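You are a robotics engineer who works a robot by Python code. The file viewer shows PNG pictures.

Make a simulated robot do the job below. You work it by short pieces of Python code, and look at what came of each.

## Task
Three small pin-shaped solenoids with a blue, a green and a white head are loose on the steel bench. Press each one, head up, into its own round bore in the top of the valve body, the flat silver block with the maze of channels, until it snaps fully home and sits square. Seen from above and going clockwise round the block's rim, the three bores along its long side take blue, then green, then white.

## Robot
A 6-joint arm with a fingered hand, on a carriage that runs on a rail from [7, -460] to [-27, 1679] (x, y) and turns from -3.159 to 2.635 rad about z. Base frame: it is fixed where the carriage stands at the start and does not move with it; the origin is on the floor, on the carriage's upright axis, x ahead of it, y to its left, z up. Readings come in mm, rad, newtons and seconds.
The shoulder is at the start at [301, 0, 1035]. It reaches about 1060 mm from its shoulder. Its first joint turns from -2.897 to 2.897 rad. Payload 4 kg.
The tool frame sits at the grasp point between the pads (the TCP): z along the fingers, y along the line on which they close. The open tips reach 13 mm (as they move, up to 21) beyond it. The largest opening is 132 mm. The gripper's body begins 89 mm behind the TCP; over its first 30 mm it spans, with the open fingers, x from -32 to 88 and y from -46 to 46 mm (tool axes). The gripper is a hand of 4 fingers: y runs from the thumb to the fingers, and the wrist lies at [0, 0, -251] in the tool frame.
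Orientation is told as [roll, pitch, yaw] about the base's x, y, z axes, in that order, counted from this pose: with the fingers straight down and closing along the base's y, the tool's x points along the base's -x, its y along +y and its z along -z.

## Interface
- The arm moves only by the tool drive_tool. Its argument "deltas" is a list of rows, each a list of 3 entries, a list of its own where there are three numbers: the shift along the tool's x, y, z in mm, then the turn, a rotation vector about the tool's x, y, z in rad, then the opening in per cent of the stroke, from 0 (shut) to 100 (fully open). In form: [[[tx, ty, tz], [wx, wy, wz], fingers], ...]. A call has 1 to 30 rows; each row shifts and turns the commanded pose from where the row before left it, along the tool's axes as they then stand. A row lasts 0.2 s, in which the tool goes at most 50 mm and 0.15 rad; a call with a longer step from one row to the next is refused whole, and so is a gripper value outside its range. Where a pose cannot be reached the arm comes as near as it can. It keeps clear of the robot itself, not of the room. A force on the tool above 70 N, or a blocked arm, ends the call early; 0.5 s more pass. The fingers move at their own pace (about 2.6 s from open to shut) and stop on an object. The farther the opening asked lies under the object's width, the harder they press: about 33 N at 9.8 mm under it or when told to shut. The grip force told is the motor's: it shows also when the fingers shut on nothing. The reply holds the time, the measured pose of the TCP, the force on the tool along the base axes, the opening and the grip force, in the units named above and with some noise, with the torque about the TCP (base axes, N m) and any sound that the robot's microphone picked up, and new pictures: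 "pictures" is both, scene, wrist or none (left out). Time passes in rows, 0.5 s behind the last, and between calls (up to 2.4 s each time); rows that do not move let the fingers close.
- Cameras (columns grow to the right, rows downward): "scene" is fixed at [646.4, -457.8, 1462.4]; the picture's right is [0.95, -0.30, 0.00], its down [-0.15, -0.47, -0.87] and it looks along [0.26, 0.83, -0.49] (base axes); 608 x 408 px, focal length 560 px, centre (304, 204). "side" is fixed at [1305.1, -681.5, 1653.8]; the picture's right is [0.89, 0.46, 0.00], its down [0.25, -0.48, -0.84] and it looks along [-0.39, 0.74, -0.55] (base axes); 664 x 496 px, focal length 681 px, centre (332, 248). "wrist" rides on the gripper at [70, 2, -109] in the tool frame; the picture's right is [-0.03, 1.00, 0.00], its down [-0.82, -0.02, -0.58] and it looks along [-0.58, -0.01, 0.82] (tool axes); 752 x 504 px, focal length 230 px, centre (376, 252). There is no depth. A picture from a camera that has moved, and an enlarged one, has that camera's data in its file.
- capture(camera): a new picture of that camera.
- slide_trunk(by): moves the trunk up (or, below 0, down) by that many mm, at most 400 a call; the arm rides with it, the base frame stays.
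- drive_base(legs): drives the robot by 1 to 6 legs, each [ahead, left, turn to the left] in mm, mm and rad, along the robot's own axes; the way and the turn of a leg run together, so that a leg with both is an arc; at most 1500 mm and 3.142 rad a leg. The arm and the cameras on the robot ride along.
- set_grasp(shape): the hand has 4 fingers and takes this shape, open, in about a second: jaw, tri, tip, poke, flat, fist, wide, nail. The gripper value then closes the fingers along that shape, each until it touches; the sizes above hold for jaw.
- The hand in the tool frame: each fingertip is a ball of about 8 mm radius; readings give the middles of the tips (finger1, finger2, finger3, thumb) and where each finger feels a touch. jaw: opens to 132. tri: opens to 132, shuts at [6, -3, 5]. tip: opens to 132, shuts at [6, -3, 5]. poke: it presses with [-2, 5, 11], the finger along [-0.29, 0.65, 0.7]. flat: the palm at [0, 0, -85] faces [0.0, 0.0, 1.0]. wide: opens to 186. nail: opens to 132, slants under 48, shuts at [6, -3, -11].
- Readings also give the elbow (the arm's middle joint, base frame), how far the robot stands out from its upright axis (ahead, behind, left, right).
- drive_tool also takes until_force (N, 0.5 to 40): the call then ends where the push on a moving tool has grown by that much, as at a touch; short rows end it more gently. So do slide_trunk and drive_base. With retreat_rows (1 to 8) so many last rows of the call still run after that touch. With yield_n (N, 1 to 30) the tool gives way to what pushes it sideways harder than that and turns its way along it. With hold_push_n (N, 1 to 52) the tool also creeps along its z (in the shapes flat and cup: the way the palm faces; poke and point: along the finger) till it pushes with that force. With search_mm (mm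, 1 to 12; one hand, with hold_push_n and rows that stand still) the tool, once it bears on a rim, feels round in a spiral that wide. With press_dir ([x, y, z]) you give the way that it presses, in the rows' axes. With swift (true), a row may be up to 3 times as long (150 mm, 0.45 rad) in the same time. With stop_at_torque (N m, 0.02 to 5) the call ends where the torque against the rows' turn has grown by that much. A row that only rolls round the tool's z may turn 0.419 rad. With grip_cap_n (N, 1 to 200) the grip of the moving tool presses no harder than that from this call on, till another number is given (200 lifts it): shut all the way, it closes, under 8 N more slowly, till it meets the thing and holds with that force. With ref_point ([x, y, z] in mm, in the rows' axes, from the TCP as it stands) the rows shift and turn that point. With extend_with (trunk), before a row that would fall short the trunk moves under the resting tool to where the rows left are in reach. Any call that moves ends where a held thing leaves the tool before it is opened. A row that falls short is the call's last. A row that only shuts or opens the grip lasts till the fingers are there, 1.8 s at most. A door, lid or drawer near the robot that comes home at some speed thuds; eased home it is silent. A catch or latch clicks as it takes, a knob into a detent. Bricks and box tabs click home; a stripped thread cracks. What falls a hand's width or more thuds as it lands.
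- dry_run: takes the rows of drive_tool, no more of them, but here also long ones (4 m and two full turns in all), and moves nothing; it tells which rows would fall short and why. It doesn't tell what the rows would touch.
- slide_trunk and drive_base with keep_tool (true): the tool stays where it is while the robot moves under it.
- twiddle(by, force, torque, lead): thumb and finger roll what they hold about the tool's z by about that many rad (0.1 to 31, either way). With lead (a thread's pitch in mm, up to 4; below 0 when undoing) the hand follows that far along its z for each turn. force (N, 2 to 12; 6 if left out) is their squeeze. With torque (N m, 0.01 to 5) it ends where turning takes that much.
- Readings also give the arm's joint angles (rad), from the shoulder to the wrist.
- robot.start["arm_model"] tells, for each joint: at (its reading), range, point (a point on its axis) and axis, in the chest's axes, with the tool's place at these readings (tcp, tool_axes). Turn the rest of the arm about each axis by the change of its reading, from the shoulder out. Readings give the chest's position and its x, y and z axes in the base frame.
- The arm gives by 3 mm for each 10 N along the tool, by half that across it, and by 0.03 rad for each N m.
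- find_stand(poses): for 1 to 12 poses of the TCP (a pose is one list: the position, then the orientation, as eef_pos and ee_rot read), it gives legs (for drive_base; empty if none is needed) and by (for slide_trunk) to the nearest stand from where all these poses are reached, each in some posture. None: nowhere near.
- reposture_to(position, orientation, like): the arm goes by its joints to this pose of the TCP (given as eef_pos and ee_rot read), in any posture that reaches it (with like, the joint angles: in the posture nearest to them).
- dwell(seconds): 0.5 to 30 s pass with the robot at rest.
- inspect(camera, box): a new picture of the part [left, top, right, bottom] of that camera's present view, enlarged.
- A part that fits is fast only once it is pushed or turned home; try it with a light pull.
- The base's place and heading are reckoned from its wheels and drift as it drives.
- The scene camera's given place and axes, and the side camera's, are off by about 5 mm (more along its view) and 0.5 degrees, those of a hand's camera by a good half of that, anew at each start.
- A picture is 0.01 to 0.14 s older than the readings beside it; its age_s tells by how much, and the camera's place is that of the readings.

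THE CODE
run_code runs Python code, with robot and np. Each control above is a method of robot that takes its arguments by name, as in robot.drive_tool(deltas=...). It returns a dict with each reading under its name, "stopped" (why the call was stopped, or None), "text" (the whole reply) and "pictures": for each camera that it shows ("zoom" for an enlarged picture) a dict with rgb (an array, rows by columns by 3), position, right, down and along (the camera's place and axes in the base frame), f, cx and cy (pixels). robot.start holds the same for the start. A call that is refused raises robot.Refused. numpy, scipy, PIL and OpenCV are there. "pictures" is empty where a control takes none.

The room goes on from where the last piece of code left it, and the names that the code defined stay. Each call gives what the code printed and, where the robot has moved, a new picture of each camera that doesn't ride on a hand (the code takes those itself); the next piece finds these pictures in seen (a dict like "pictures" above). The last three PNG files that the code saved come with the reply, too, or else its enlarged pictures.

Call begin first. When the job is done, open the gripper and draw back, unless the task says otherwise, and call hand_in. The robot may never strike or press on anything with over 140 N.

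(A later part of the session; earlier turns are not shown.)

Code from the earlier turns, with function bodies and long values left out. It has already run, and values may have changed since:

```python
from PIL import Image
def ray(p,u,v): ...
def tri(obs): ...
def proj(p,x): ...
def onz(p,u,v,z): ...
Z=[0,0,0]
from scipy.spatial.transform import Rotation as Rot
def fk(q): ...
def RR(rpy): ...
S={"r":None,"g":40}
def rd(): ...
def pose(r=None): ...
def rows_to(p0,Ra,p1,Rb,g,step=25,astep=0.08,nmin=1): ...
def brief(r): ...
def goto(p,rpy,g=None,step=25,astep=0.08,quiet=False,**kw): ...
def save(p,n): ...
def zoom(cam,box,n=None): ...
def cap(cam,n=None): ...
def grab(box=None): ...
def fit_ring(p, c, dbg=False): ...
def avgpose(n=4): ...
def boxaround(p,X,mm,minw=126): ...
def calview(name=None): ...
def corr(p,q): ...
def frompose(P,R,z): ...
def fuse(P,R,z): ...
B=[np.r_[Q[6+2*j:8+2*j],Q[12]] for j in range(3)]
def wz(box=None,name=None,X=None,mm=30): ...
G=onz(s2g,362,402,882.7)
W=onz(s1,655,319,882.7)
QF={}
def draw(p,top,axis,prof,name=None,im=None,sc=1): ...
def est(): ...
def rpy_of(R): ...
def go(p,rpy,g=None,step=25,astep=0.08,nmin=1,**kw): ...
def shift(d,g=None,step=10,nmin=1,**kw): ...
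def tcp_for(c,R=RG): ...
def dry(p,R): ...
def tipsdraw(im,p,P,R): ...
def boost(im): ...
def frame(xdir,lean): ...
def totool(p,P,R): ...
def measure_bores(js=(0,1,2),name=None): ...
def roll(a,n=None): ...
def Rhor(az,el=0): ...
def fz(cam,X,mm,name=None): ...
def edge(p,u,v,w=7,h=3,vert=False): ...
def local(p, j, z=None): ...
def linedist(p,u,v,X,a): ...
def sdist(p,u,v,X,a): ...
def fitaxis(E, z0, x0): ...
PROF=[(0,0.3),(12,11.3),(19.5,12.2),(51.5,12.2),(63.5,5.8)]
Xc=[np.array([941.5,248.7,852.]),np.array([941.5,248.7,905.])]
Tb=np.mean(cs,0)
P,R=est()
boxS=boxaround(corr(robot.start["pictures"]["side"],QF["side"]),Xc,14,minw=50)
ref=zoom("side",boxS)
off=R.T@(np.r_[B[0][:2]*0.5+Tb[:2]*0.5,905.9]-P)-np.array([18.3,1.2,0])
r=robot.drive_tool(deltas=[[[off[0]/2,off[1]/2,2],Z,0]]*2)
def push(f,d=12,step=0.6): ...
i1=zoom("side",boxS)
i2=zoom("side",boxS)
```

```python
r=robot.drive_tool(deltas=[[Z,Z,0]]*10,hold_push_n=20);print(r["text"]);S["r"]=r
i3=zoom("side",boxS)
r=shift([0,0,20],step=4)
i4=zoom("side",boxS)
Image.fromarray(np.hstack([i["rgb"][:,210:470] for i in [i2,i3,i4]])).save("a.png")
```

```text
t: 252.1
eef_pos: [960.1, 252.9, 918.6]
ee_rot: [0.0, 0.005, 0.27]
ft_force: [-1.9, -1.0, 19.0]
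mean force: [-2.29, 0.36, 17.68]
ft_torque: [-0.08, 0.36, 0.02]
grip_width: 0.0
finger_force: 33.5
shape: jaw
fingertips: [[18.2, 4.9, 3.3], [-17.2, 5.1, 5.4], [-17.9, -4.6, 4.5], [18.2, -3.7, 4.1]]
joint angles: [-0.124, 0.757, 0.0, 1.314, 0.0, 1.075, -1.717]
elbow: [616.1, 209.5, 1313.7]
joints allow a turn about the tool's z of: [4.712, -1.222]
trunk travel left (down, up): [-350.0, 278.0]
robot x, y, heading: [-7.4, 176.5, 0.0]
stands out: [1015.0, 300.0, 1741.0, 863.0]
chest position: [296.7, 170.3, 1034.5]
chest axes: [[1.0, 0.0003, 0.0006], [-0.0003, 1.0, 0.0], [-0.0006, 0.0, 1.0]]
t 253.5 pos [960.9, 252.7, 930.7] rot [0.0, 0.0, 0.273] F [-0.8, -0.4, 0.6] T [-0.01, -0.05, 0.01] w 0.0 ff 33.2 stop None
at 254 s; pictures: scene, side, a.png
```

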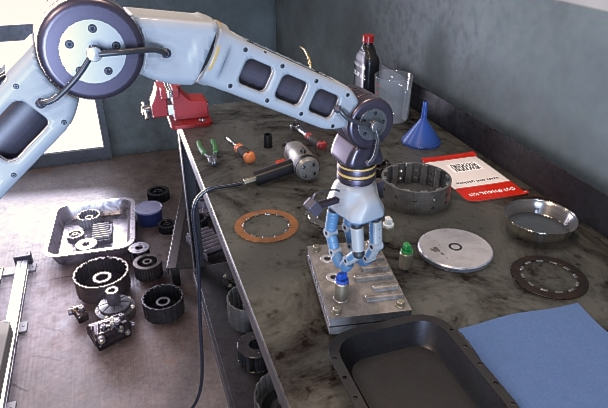

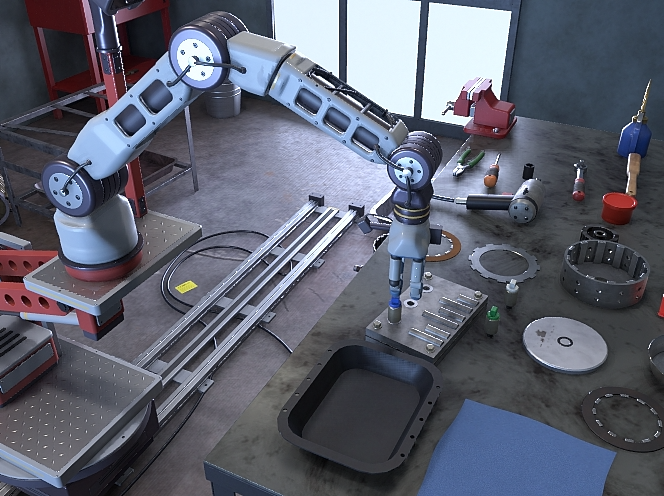

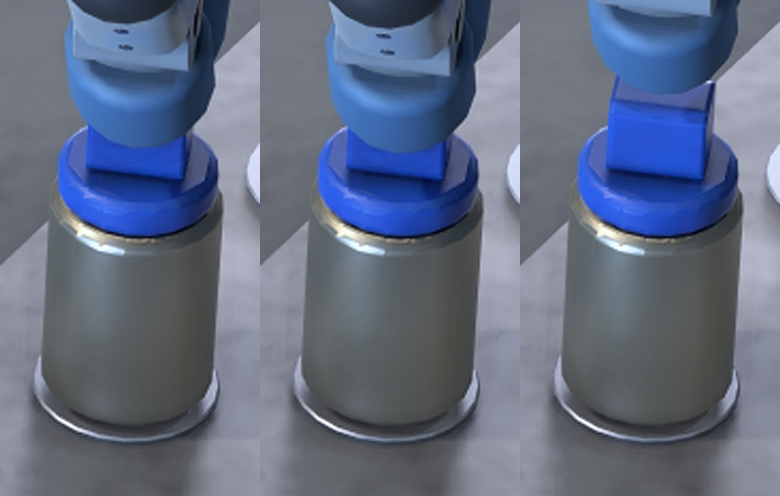

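```python
r=robot.drive_tool(deltas=[[Z,Z,32]]);S["g"]=32;robot.dwell(seconds=1)
Rv=RR([0,0,0.1])
TOPZ=907.2
pinch=np.r_[B[0][:2],TOPZ-27]
go(pinch+[0,0,45]-Rv@[18.2,0.8,4.5],Rv,32,step=8)
go(pinch-Rv@[18.2,0.8,4.5],Rv,32,step=6,until_force=3)
P,R=est();print(R.T@(pinch-P),S["r"]["mean force"])
r=robot.drive_tool(deltas=[[Z,Z,0]],grip_cap_n=7);S["g"]=0
r=robot.dwell(seconds=1.5);brief(r);print(r["mean force"],r["fingertips"],r.get("touch"))
r=robot.drive_tool(deltas=[[Z,Z,0]]*3,grip_cap_n=15)
r=robot.dwell(seconds=1.5);brief(r);print(r["mean force"],r["fingertips"],r.get("touch"));S["r"]=r
i5=zoom("side",boxS)
r=shift([0,0,4],step=0.3,until_force=3.5)
r=robot.dwell(seconds=1.5);print(r["text"]);S["r"]=r
i6=zoom("side",boxS)
Image.fromarray(np.hstack([i["rgb"][:,210:470] for i in [i4,i5,i6]])).save("a.png")
est();b5=wz(X=Xc,mm=26,name="b.png")
```

```text
t 257.1 pos [959.0, 248.7, 928.3] rot [-0.001, 0.0, 0.102] F [0.6, -0.5, -0.1] T [0.03, 0.04, -0.01] w 41.6 ff 0.1 stop None
t 259.8 pos [960.3, 250.9, 884.3] rot [-0.001, 0.0, 0.102] F [-0.2, 0.3, 0.6] T [-0.02, 0.02, 0.02] w 41.6 ff 0.0 stop None
[18.386 -0.308  3.628] [0.3, -0.38, 0.11]
t 263.3 pos [960.4, 250.9, 884.0] rot [-0.001, 0.0, 0.102] F [-0.3, -0.2, 0.5] T [-0.03, 0.02, 0.0] w 12.0 ff 6.6 stop None
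[0.04, -0.28, 0.29] [[17.9, 17.9, 5.4], [-18.0, 5.4, 5.0], [-17.0, -5.9, 4.6], [17.5, -17.3, 4.6]] [[19.5, 13.2, 5.0], None, None, [18.6, -11.9, 4.9]]
t 265.6 pos [960.4, 250.8, 884.0] rot [-0.001, -0.001, 0.102] F [0.6, -0.2, 0.6] T [0.02, -0.04, -0.01] w 11.1 ff 15.2 stop None
[0.07, -0.15, 0.05] [[17.9, 17.9, 5.4], [-18.0, 5.4, 5.0], [-18.1, -5.2, 5.5], [17.5, -17.3, 4.6]] [[19.4, 13.6, 4.6], None, None, [17.6, -12.1, 5.7]]
t 267.4 pos [960.5, 251.0, 884.2] rot [-0.001, -0.001, 0.102] F [-0.7, -1.4, -0.4] T [-0.05, -0.02, -0.01] w 11.0 ff 15.0 stop stopped in row 6: the force on the tool changed by as much as was asked; the commanded pose now lies on the row's line, as far along as the tool got
t: 268.9
eef_pos: [960.5, 251.0, 884.1]
ee_rot: [-0.001, -0.001, 0.102]
ft_force: [-0.7, -0.9, -0.6]
mean force: [-0.83, -0.95, 0.13]
ft_torque: [0.02, -0.05, 0.01]
grip_width: 11.0
finger_force: 14.8
shape: jaw
fingertips: [[17.9, 17.9, 5.4], [-18.0, 5.4, 5.0], [-18.1, -5.2, 5.5], [17.5, -17.3, 4.6]]
touch: [[19.3, 12.1, 5.2], -, -, [17.9, -11.8, 4.4]]
joint angles: [-0.12, 0.789, 0.0, 1.354, 0.0, 0.997, -1.552]
elbow: [625.7, 208.8, 1302.9]
trunk travel left (down, up): [-350.0, 278.0]
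robot x, y, heading: [-7.4, 176.5, 0.0]
stands out: [1014.0, 300.0, 1741.0, 863.0]
chest position: [297.2, 170.4, 1034.3]
chest axes: [[1.0, 0.0003, 0.0], [-0.0003, 1.0, 0.0], [0.0, 0.0, 1.0]]
at 269 s; pictures: scene, side, a.png, b.png
```

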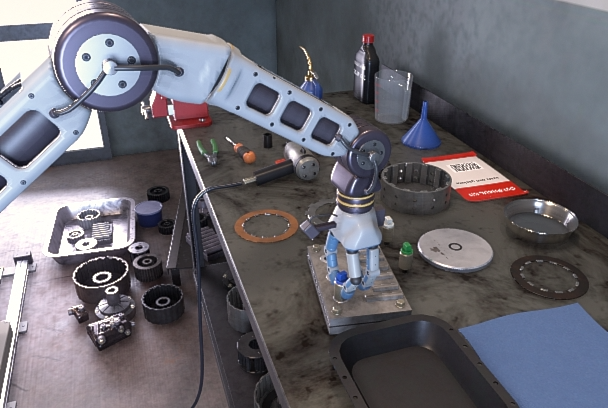

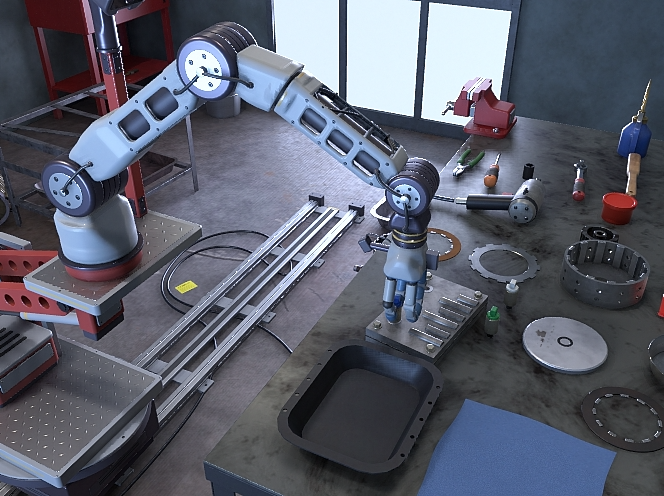

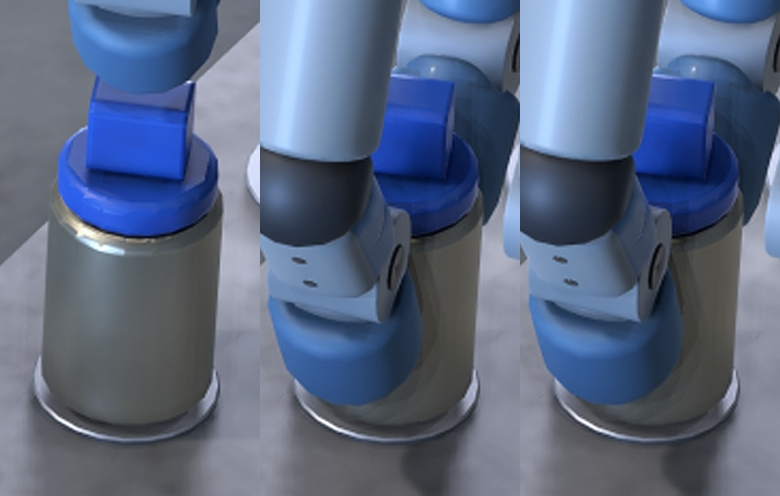

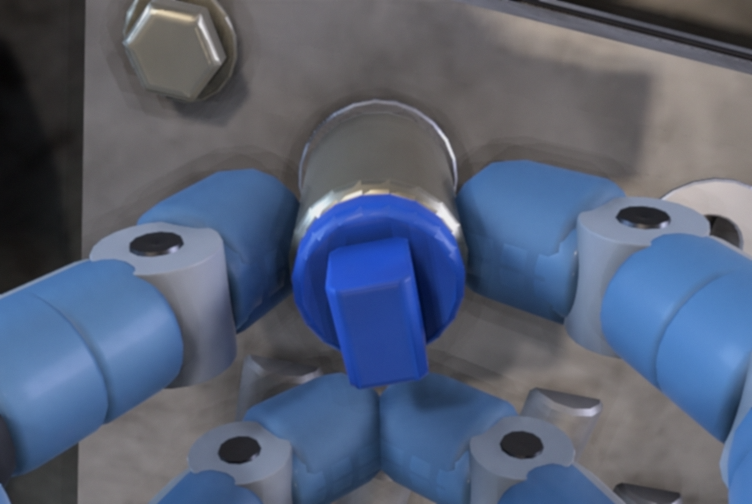

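```python
r=robot.drive_tool(deltas=[[Z,Z,g] for g in [20,26,32]]);S["g"]=32;S["r"]=r;brief(r)
r=robot.dwell(seconds=1);S["r"]=r;print(r["fingertips"],r.get("touch"))
shift([0,0,55],step=6)
go([960,250,960],[0,0,0],32)
r=robot.drive_base(legs=[[-3.2,203,0]]);brief(r);S["r"]=r;print(r["robot x, y, heading"],r["chest position"])
Bold=[b.copy() for b in B];M=[]
go([965,340,935],[0,0,0],80,step=25);M.append(measure_bores(js=(1,2),name="a.png"))
go([995,335,930],[0,-0.22,0],80);M.append(measure_bores(js=(1,2)))
PIT=-0.22;RG=RR([0,PIT,0]);PIN=np.array([18.2,0.3,5.0])
GP=np.r_[G[:2],882.7-27]
dry(GP-RG@PIN,RG);dry(np.r_[W[:2],882.7-27]-RG@PIN,RG);dry(np.r_[W[:2],882.7+25]-RG@PIN,RG)
```

```text
t 271.4 pos [960.6, 251.2, 884.4] rot [-0.001, 0.0, 0.102] F [-0.2, 1.0, -0.2] T [-0.01, 0.02, 0.02] w 40.9 ff 0.1 stop None
[[18.1, 29.0, 4.4], [-18.1, 29.0, 6.4], [-17.9, -29.0, 5.7], [17.3, -28.9, 4.7]] None
t 274.7 pos [960.0, 251.7, 940.0] rot [-0.001, 0.0, 0.102] F [-0.5, -0.2, -1.1] T [0.01, 0.04, -0.02] w 40.7 ff 0.1 stop None
t 276.0 pos [960.3, 249.8, 960.9] rot [0.001, -0.002, 0.0] F [0.4, -0.1, 0.1] T [0.0, -0.06, -0.02] w 40.7 ff 0.0 stop None
t 277.8 pos [954.8, 462.0, 959.4] rot [0.001, -0.002, 0.007] F [0.0, 0.2, 0.3] T [0.01, -0.03, -0.01] w 41.3 ff 0.1 stop None
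[-5.5, 374.8, 0.008] [294.2, 378.0, 1035.0]
t 280.6 pos [962.9, 338.0, 935.3] rot [0.002, 0.0, 0.0] F [-0.3, -0.5, -1.2] T [-0.02, 0.0, 0.0] w 104.3 ff 0.0 stop None
1 [950.044 308.414 855.466] 13.49 0.05
2 [958.758 367.381 855.466] 13.42 0.08
t 282.6 pos [995.7, 336.0, 929.8] rot [-0.001, -0.218, 0.0] F [-0.3, -0.7, 0.2] T [0.0, 0.0, -0.02] w 104.3 ff 0.0 stop None
1 [950.235 308.834 855.466] 13.42 0.03
2 [958.846 367.539 855.466] 13.42 0.03
every row is in reach
fingertips at the last pose, as now bent (base frame): [[1107.0, 386.0, 855.0], [1142.0, 386.0, 864.0], [1142.0, 266.0, 864.0], [1107.0, 265.0, 856.0]]
every row is in reach
fingertips at the last pose, as now bent (base frame): [[1113.0, 485.0, 855.0], [1148.0, 485.0, 864.0], [1148.0, 365.0, 864.0], [1113.0, 364.0, 856.0]]
every row is in reach
fingertips at the last pose, as now bent (base frame): [[1113.0, 485.0, 907.0], [1148.0, 485.0, 916.0], [1148.0, 365.0, 916.0], [1113.0, 364.0, 908.0]]
at 283 s; pictures: scene, side, a.png
```

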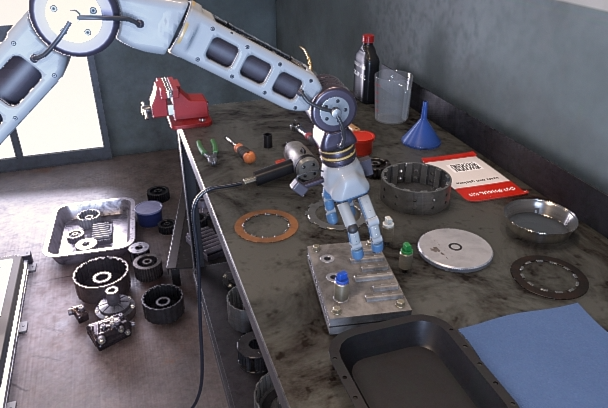

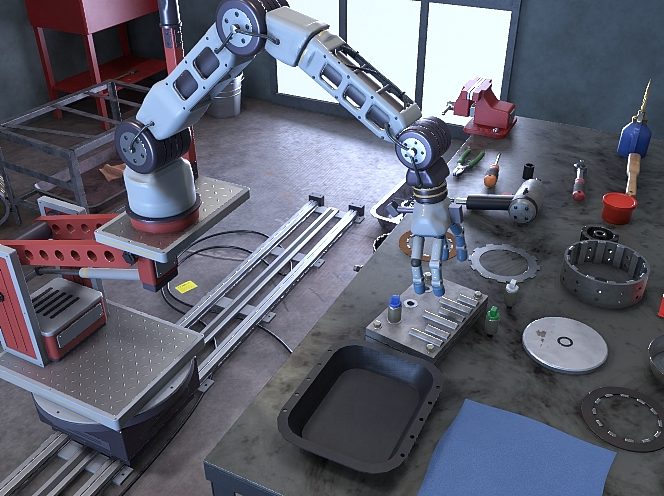

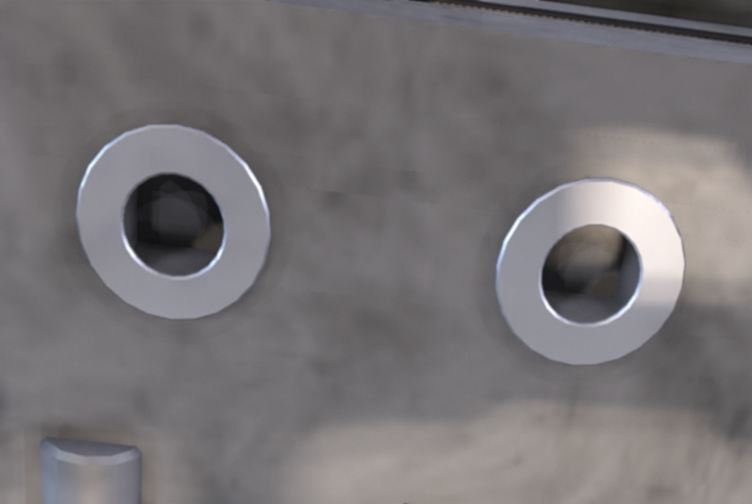

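```python
for j in (1,2): B[j]=(np.mean([m[j] for m in M],0)*2+Bold[j])/3
B[0]=B[0]+[0,0.6,0]
G=np.array([1105.0,327.8,882.7])
go(G+[0,0,35]-RG@PIN,RG,38,step=20)
robot.dwell(seconds=1)
go(G+[0,0,14]-RG@PIN,RG,38,step=6,until_force=3)
P,R=est()
g1=wz(X=[G-[0,0,15]],mm=26)
draw(g1,G,[0,0,1],PROF,"a.png");
```

```text
t 285.4 pos [1120.6, 328.0, 927.9] rot [-0.004, -0.223, -0.003] F [0.4, -1.0, 0.6] T [-0.03, 0.0, 0.01] w 47.9 ff 0.2 stop None
t 288.3 pos [1122.6, 327.8, 904.7] rot [0.006, -0.216, -0.002] F [-0.7, 0.5, 0.5] T [-0.03, 0.05, 0.0] w 51.1 ff 0.1 stop None
at 289 s; pictures: scene, side, a.png
```

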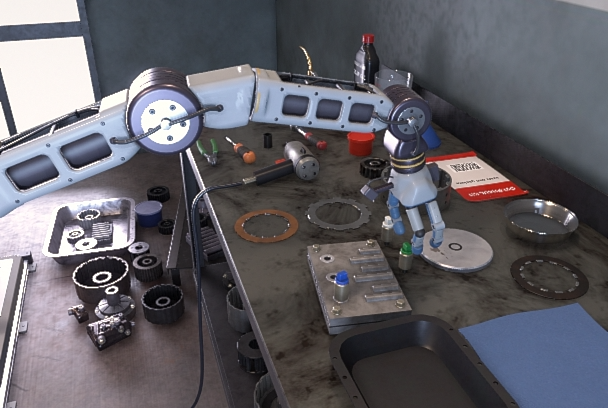

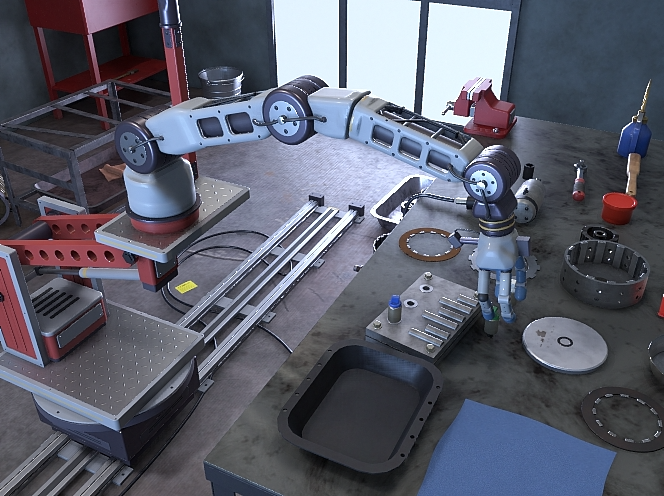

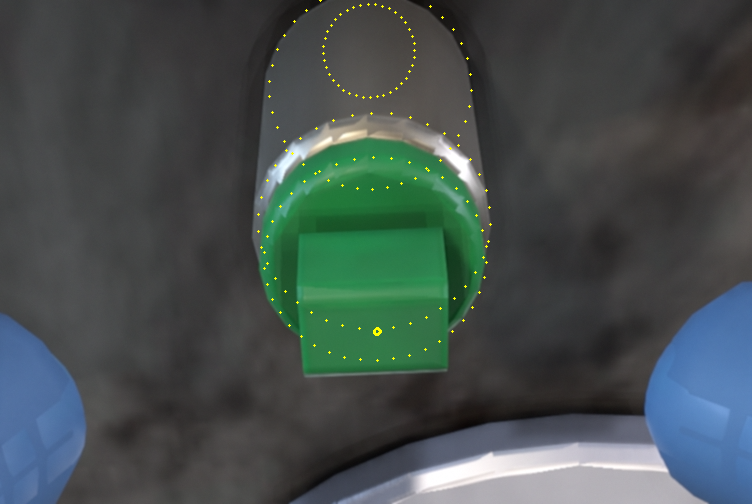

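```python
G=onz(g1,374,332,882.7);print(G)
GP=G-[0,0,27]
go(GP-RG@PIN,RG,38,step=6,until_force=3)
r=robot.drive_tool(deltas=[[Z,Z,29]]);S["g"]=29;robot.dwell(seconds=1)
P,R=est();print(R.T@(GP-P),S["r"]["fingertips"])
g2=wz(X=[G-[0,0,22]],mm=28)
im=draw(g2,G,[0,0,1],PROF);tipsdraw(im,g2,P,R);Image.fromarray(im).save("a.png")
Xg=[G-[0,0,63],G]
g3=fz("side",Xg,20,"b.png");g4=fz("scene",Xg,20,"c.png")
```

```text
[1105.038  327.483  882.7  ]
t 291.4 pos [1122.9, 327.0, 866.2] rot [-0.002, -0.223, 0.001] F [-0.1, -0.2, 0.2] T [-0.03, -0.01, -0.01] w 51.1 ff 0.1 stop None
[19.661  0.072  6.323] [[18.0, 26.7, 4.9], [-17.7, 25.3, 4.7], [-18.8, -25.7, 5.2], [18.0, -26.9, 5.9]]
at 294 s; pictures: scene, side, a.png, b.png, c.png
```

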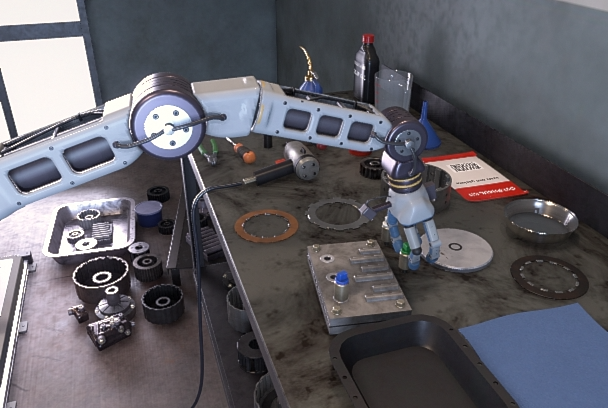

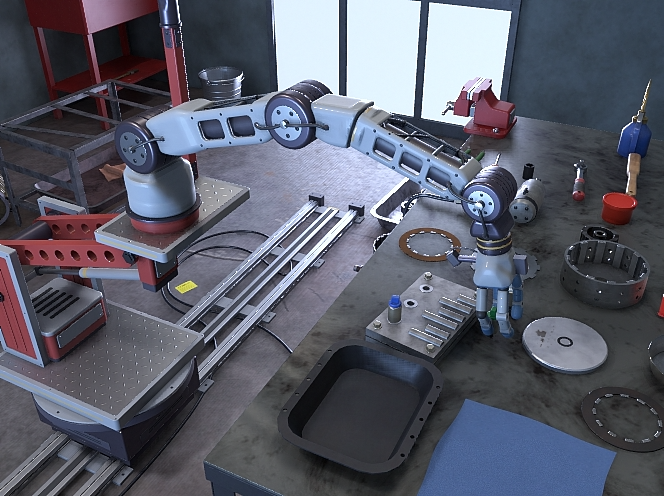

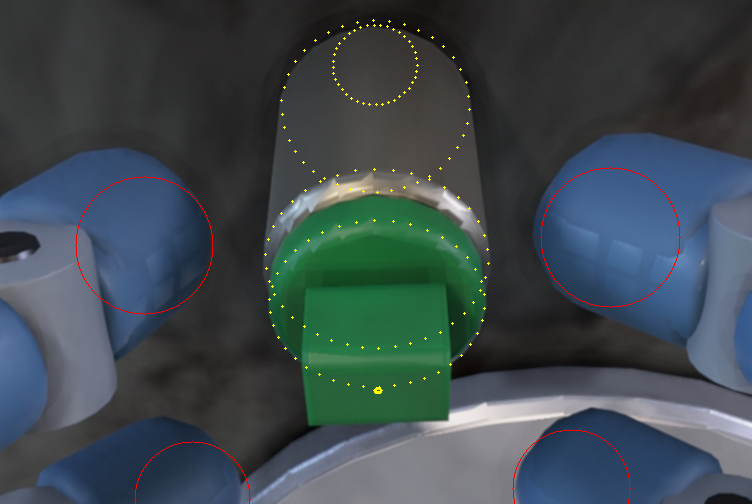

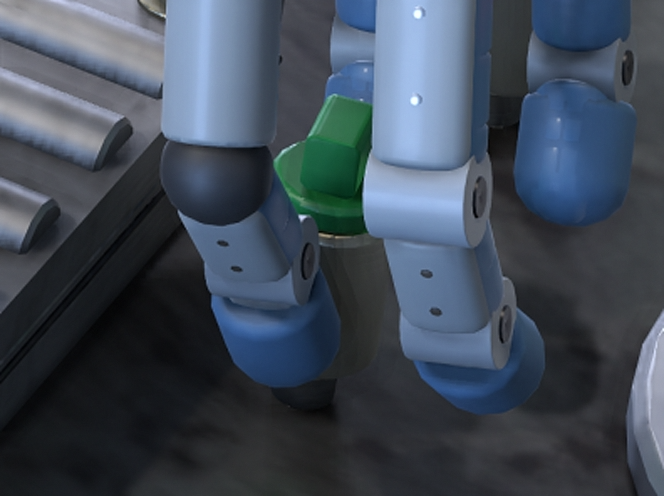

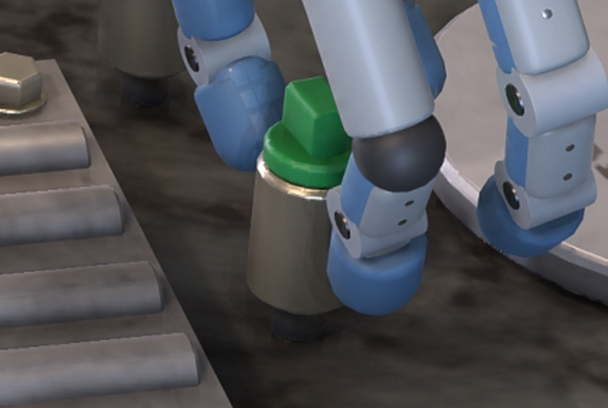

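```python
r=robot.drive_tool(deltas=[[[0.65,-0.1,0.65],Z,29]]*2);S["r"]=r
P,R=est();print(R.T@(GP-P))
r=robot.drive_tool(deltas=[[Z,Z,0]],grip_cap_n=6);S["g"]=0
r=robot.dwell(seconds=1.5);brief(r);print(r["mean force"],r["fingertips"],r.get("touch"))
r=robot.drive_tool(deltas=[[Z,Z,0]]*3,grip_cap_n=16)
r=robot.dwell(seconds=1.0);brief(r);print(r["mean force"],r["fingertips"],r.get("touch"));S["r"]=r
P,R=est()
g2=wz(X=[G-[0,0,22]],mm=28)
im=draw(g2,G,[0,0,1],PROF);Image.fromarray(im).save("a.png")
if r.get("touch") and r["touch"][0] and r["touch"][3]:
    r=shift([0,0,4],step=1);r=robot.dwell(seconds=1.5);print(r["mean force"],r.get("touch"))
    P,R=est();g2b=wz(X=[G-[0,0,18]],mm=28,name="b.png")
g3=fz("side",Xg,20,"c.png")
```

```text
[17.369  1.449  4.006]
t 298.1 pos [1120.9, 326.5, 862.9] rot [-0.002, -0.223, 0.001] F [-1.0, -0.1, 0.0] T [-0.01, 0.02, -0.04] w 11.4 ff 6.1 stop None
[0.01, -0.39, 0.08] [[17.7, 20.0, 4.3], [-17.6, 6.5, 3.5], [-18.3, -5.8, 3.9], [18.3, -15.4, 5.8]] [[17.1, 14.9, 5.3], None, None, [17.2, -9.7, 5.3]]
t 299.7 pos [1120.9, 326.5, 862.7] rot [-0.002, -0.223, 0.001] F [-0.4, 0.6, 0.8] T [-0.04, -0.02, 0.01] w 11.8 ff 15.8 stop None
[-0.12, 0.0, -0.05] [[17.7, 20.0, 4.3], [-18.0, 5.0, 4.1], [-18.2, -5.2, 4.1], [17.9, -14.6, 5.0]] [[18.2, 15.3, 5.0], None, None, [17.1, -10.3, 5.4]]
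t 301.2 pos [1120.4, 327.4, 866.3] rot [-0.002, -0.223, 0.001] F [0.3, 0.5, -0.8] T [0.0, 0.01, -0.02] w 11.8 ff 15.8 stop None
[-0.03, 0.29, -1.15] [[17.3, 14.8, 4.3], None, None, [16.5, -9.5, 5.1]]
at 303 s; pictures: scene, side, a.png, b.png, c.png
```

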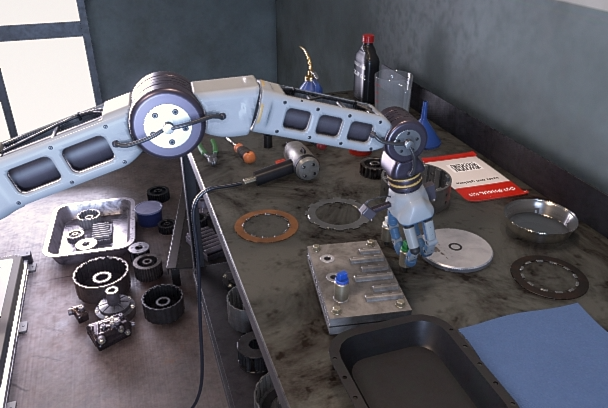

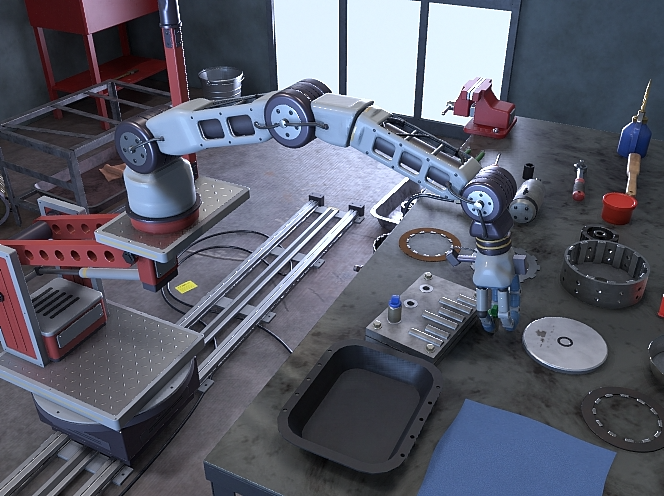

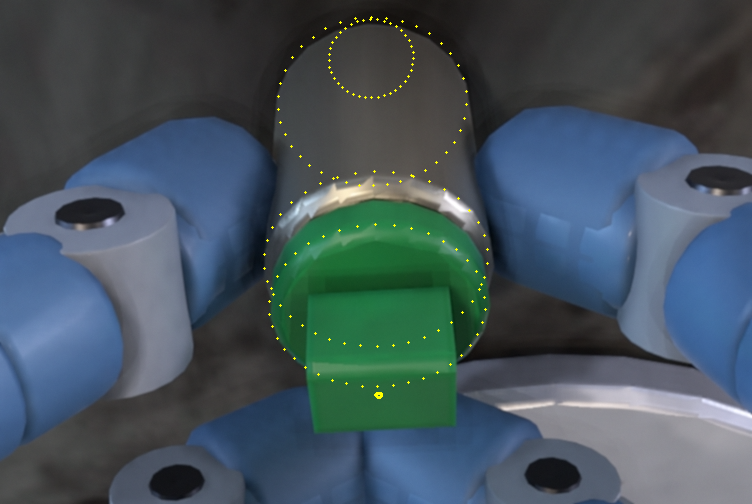

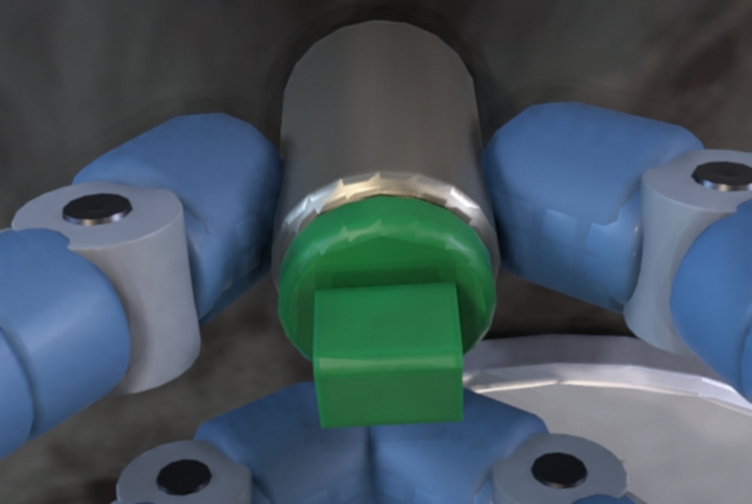

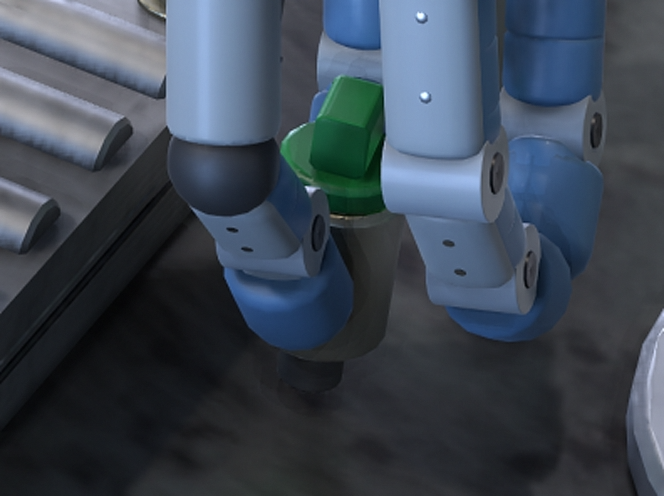

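```python
top_t=R.T@(G+[0.3,0.7,4]-P);a_t=R.T@np.array([0,0.015,1.]);nose_t=top_t-63.5*a_t
r=shift([-10,0,54],step=8)
YAW=0.6
RI=RR([0,PIT,YAW])
r=go(np.r_[B[1][:2],885]-RI@nose_t,RI,0,step=12,astep=0.05)
r=go(np.r_[B[1][:2],870]-RI@nose_t,RI,0,step=4,until_force=3)
P,R=est();print(S["r"].get("touch"),S["r"]["mean force"])
Xc=[B[1]-[0,0,3],B[1]+[0,0,75]]
h1=wz(X=Xc,mm=18);h2=fz("scene",Xc,14);h3=fz("side",Xc,14)
for h,n in [(h1,"a.png"),(h2,"b.png"),(h3,"c.png")]: draw(h,P+R@top_t,R@a_t,PROF,n)
```

```text
t 305.1 pos [1110.8, 326.4, 919.2] rot [-0.003, -0.223, 0.002] F [0.7, 0.3, -0.5] T [-0.03, 0.01, 0.04] w 11.8 ff 15.8 stop None
t 308.6 pos [963.7, 318.1, 928.0] rot [0.003, -0.222, 0.592] F [0.3, 0.4, -1.1] T [0.03, -0.02, 0.04] w 11.2 ff 15.4 stop None
t 310.3 pos [962.7, 316.1, 912.3] rot [-0.004, -0.214, 0.602] F [0.2, 0.2, -0.2] T [0.02, -0.02, 0.04] w 11.2 ff 15.9 stop None
[[18.1, 14.2, 4.5], None, None, [16.2, -11.2, 6.3]] [0.26, -0.12, -1.27]
at 311 s; pictures: scene, side, a.png, b.png, c.png
```

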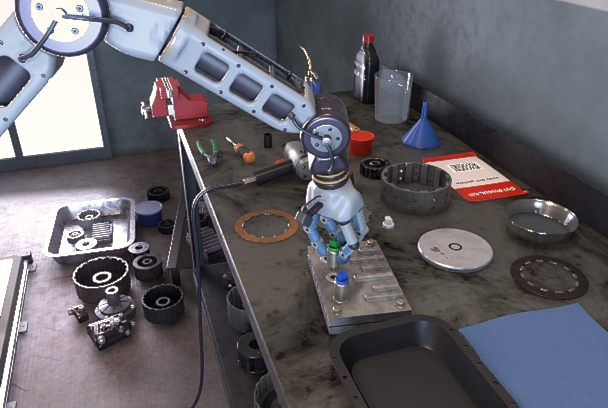

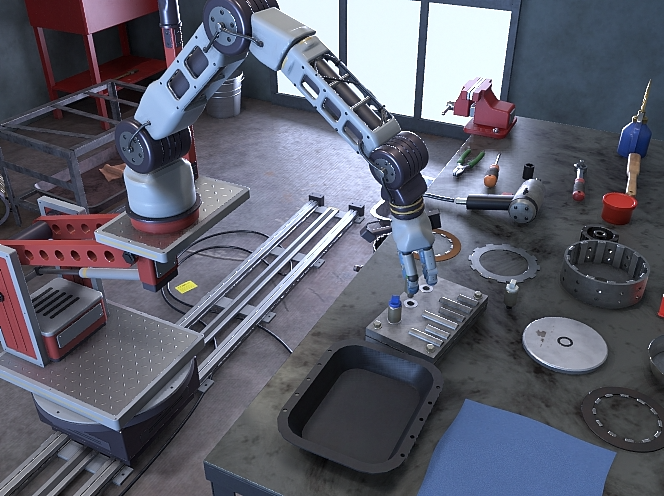

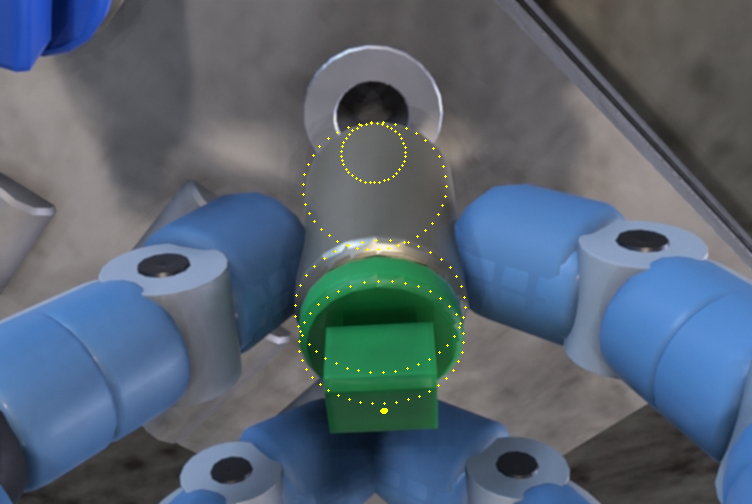

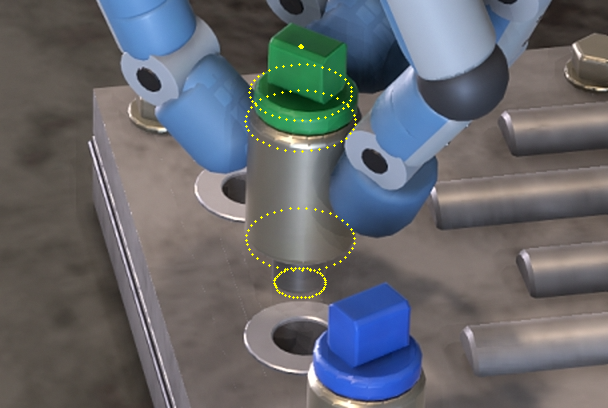

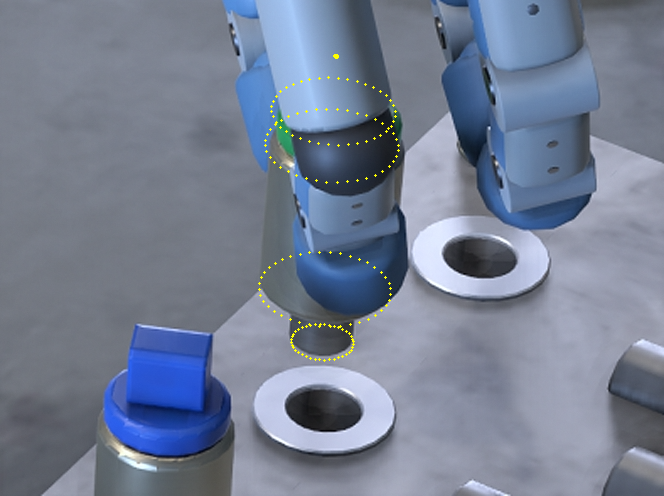

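```python
h1c=local(h1,1);h2c=local(h2,1);h3c=local(h3,1)
E=[(h2c,*edge(h2,u,v,w=4),s,k) for u,v,s,k in [(247,180,-1,0),(247,225,-1,0),(247,240,-1,0),(355,236,1,0),(276,277,-1,1),(323,279,1,1)]]
E+=[(h2c,308,42,0,0),(h2c,305,105,0,0)]
E+=[(h3c,*edge(h3,u,v,w=4),s,k) for u,v,s,k in [(266,190,-1,0),(263,230,-1,0),(260,270,-1,0),(403,175,1,0),(290,330,-1,1),(352,332,1,1)]]
E+=[(h1c,382,405,0,0),(h1c,381,325,0,0)]+[(h1c,*edge(h1,u,v,w=4),s,k) for u,v,s,k in [(303,200,-1,0),(453,195,1,0)]]
q=fitaxis(E,900,B[1])
a=np.array([q[2],q[3],1.]);a/=np.linalg.norm(a)
Tt,res_=tri([(h1c,382,405),(h2c,308,42)]);print(Tt,res_)
top=np.array([q[0],q[1],900])+a*(Tt[2]-900)
for h,n in [(h1c,"a.png"),(h2c,"b.png"),(h3c,"c.png")]: draw(h,top,a,PROF,n)
print("nose",top-63.5*a,B[1])
```

```text
ring [-0.266 -0.45   0.   ] 13.44 0.1
ring [ 0.008 -1.109  0.   ] 13.42 0.11
ring [ 0.313 -1.02   0.   ] 13.46 0.15
[949.901 309.162   0.028   0.021  12.363   5.902] [-0.34 -0.36  0.72 -0.13  0.23  0.12  0.04 -0.1   0.15  0.06  0.05 -0.02
 -0.09 -0.05 -0.09 -0.02 -0.08  0.34  0.02 -0.03]
[949.861 308.836 934.523] [1.2, 1.2]
nose [949.092 308.566 871.04 ] [950.139 308.304 855.466]
at 311 s; pictures: a.png, b.png, c.png
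```

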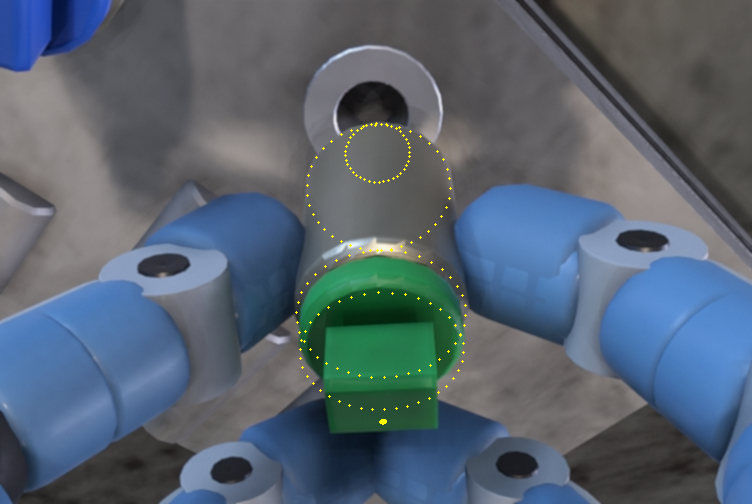

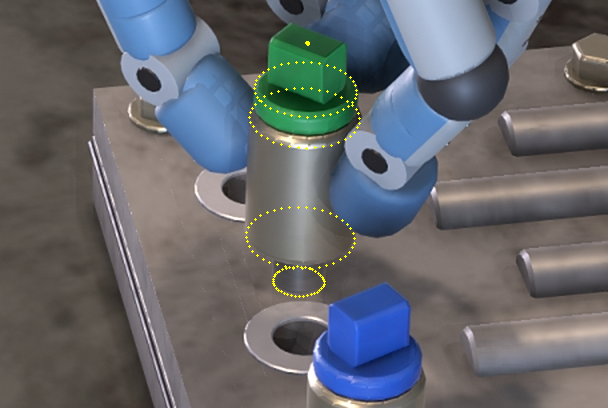

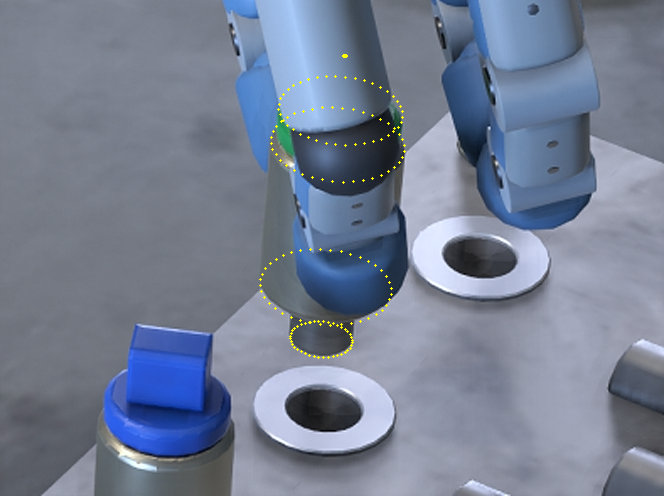

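```python
a=np.array([0.019,0.012,1.]);a/=np.linalg.norm(a)
nose=np.array([949.2,308.5,871.0])
nose_t=R.T@(nose-P);a_t=R.T@a;top_t=nose_t+63.5*a_t
def relmove(P,R,Pt,Rt,**kw):
    rows=rows_to(P,R,Pt,Rt,S["g"],kw.pop("step",3),0.015)
    r=robot.drive_tool(deltas=rows,**kw);S["r"]=r;brief(r);return r
Rt=Rot.from_rotvec(np.cross(a,[0,0,1.])).as_matrix()@R
relmove(P,R,np.r_[B[1][:2],858.5]-Rt@nose_t,Rt,until_force=3)
P,R=est();print("nose",P+R@nose_t,R@a_t)
Xc=[B[1]-[0,0,3],B[1]+[0,0,30]]
h1=wz(X=Xc,mm=18);h2=fz("scene",Xc,14);h3=fz("side",Xc,14)
for h,n in [(h1,"a.png"),(h2,"b.png"),(h3,"c.png")]: save(h,n)
```

```text
t 312.3 pos [964.7, 315.9, 902.2] rot [-0.002, -0.237, 0.603] F [-0.3, -0.3, -0.3] T [0.01, -0.03, -0.02] w 11.2 ff 16.1 stop None
nose [951.576 308.32  859.068] [ 0.001 -0.001  1.   ]
at 313 s; pictures: scene, side, a.png, b.png, c.png
```

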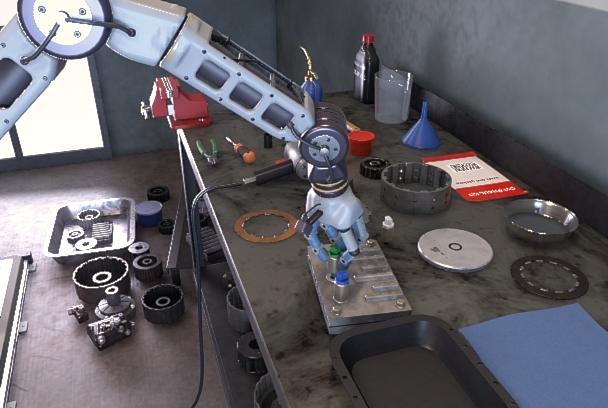

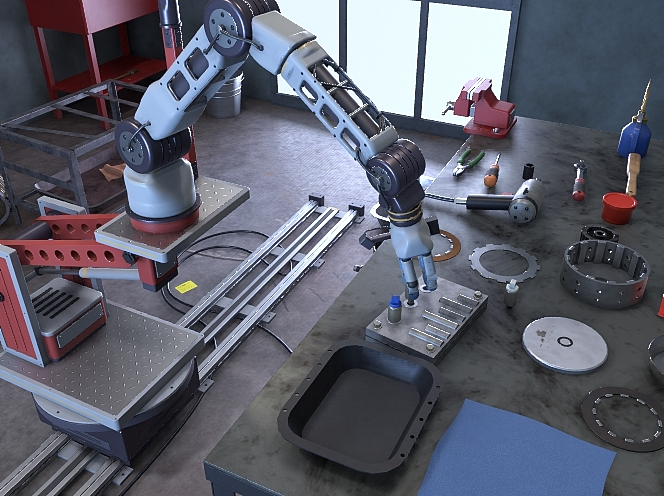

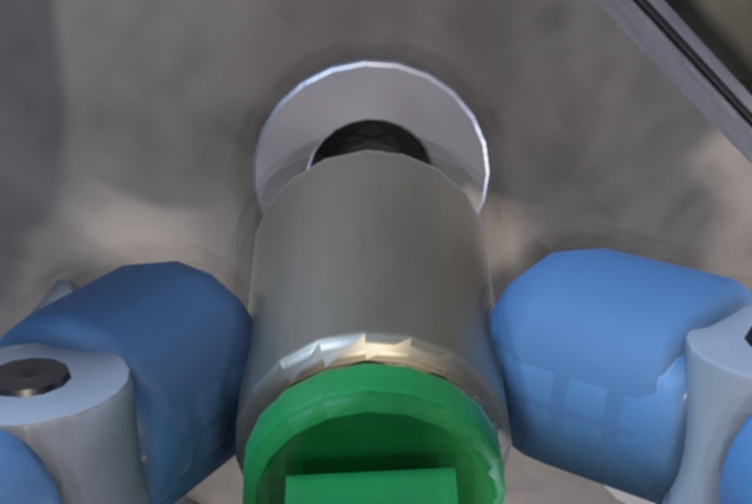

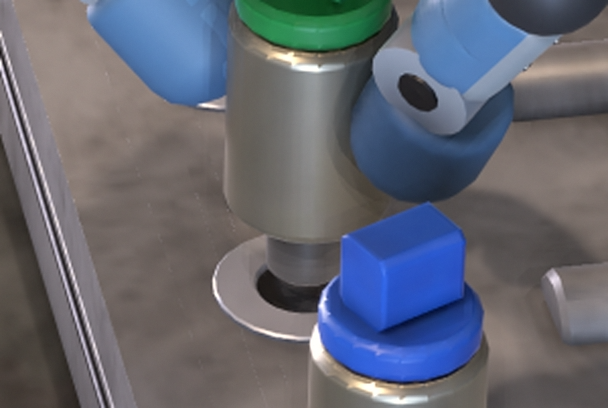

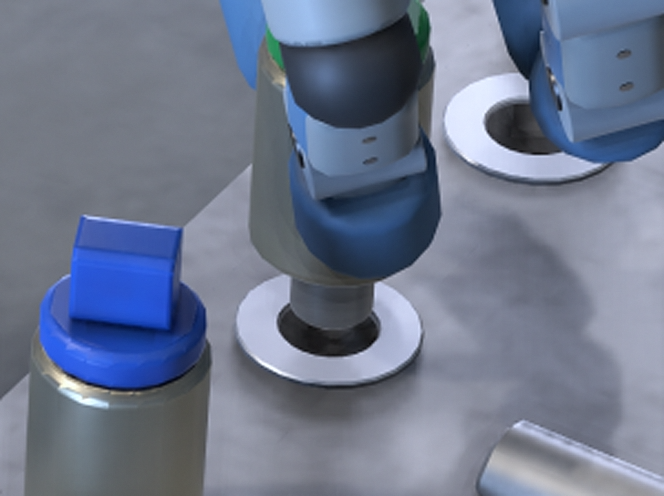

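```python
def heard(r): return [l for l in r["text"].split("\n") if "heard" in l]
shift([-0.5,0.2,-1.5],nmin=2)
r=shift([0,0,-18],step=0.7,until_force=7);print(heard(r))
r=robot.dwell(seconds=1);print(r["text"])
P,R=est();print("nose",P+R@nose_t,R@a_t)
h1=wz(X=Xc,mm=18,name="a.png");h2=fz("scene",Xc,14,"b.png");h3=fz("side",Xc,14,"c.png")
```

```text
t 313.4 pos [962.8, 314.8, 899.0] rot [-0.002, -0.235, 0.603] F [-0.1, -0.3, -0.5] T [-0.01, -0.03, 0.0] w 11.2 ff 16.0 stop None
t 319.0 pos [963.9, 315.7, 884.0] rot [-0.004, -0.235, 0.603] F [0.5, 1.2, 4.3] T [0.0, 0.06, -0.01] w 11.2 ff 16.2 stop None
[]
t: 320.0
eef_pos: [963.9, 315.7, 884.0]
ee_rot: [-0.004, -0.235, 0.603]
ft_force: [0.8, 1.4, 5.7]
mean force: [-0.22, 1.17, 4.38]
ft_torque: [-0.04, 0.04, -0.01]
grip_width: 11.2
finger_force: 16.8
shape: jaw
fingertips: [[17.3, 18.2, 5.2], [-18.0, 5.0, 4.1], [-18.2, -5.2, 4.1], [18.0, -16.4, 4.9]]
touch: [[18.3, 13.8, 5.3], -, -, [16.8, -11.1, 6.1]]
joint angles: [0.161, 0.712, 0.0, 1.527, 0.236, 0.744, -2.487]
elbow: [598.0, 334.6, 1332.6]
trunk travel left (down, up): [-350.0, 278.0]
robot x, y, heading: [-8.5, 374.9, 0.005]
stands out: [1013.0, 300.0, 1534.0, 1068.0]
chest position: [294.2, 379.1, 1035.2]
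chest axes: [[1.0, 0.0074, 0.0001], [-0.0074, 1.0, 0.0], [-0.0001, 0.0, 1.0]]
nose [950.163 308.472 841.225] [ 0.002 -0.001  1.   ]
at 321 s; pictures: scene, side, a.png, b.png, c.png
```

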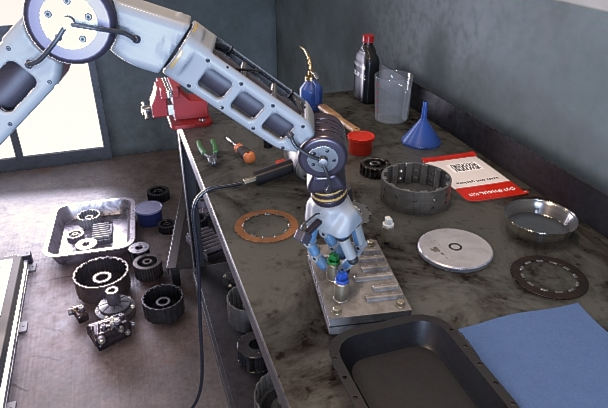

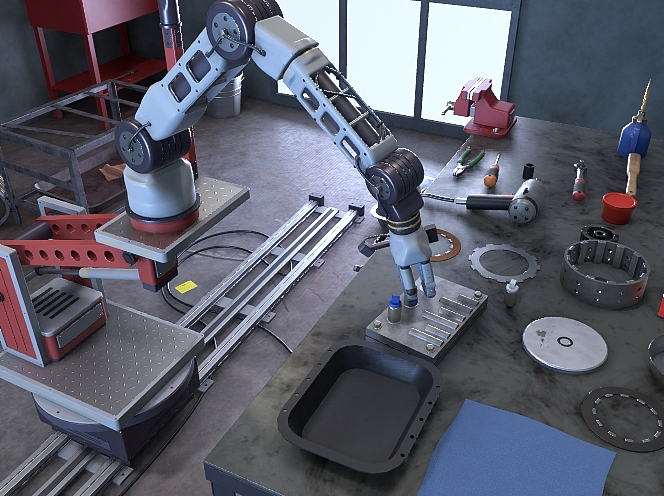

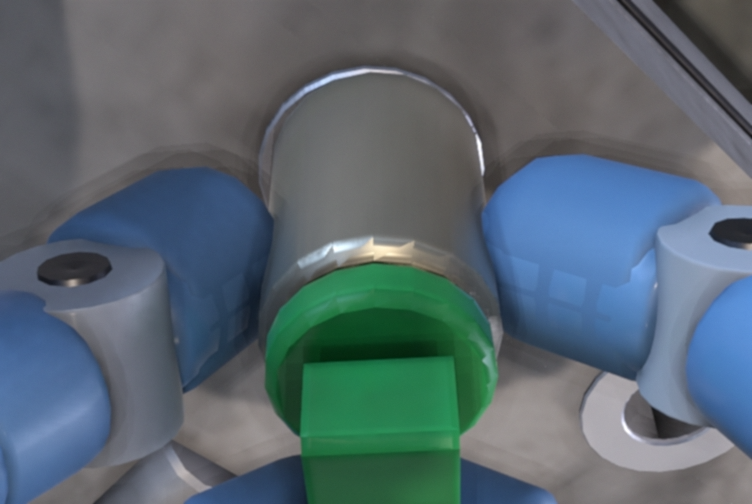

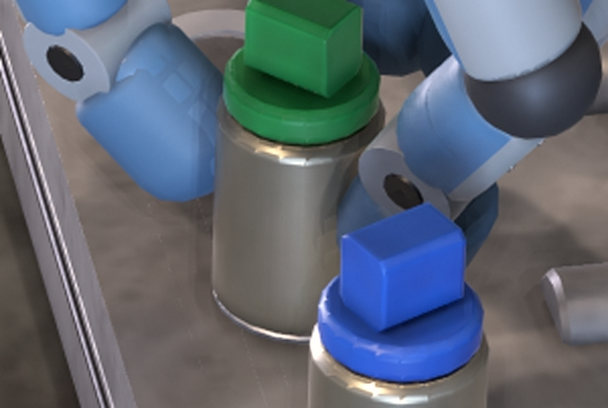

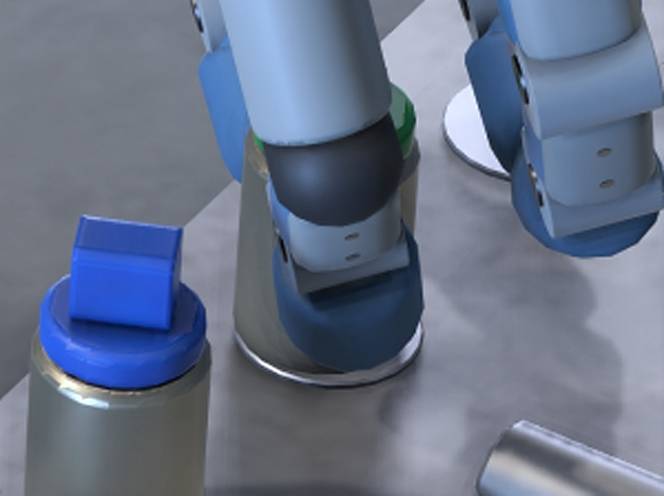

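```python
for i in range(4):
    r=shift([0,0,-1.0],nmin=3);h=heard(r)
    r=robot.dwell(seconds=0.7);h+=heard(r);S["r"]=r
    print("  mean",r["mean force"],r.get("touch"),h)
    if h: break
P,R=est()
h1=wz(X=Xc,mm=18,name="a.png");h2=fz("scene",Xc,14,"b.png");h3=fz("side",Xc,14,"c.png")
```

```text
t 321.2 pos [964.0, 314.8, 884.8] rot [-0.005, -0.236, 0.604] F [2.2, 2.0, 8.2] T [-0.08, 0.05, 0.03] w 11.3 ff 16.3 stop None
  mean [3.1, 2.39, 8.82] [[17.1, 13.7, 5.1], None, None, [17.5, -11.0, 5.3]] ['heard: snap']
at 322 s; pictures: scene, side, a.png, b.png, c.png
```

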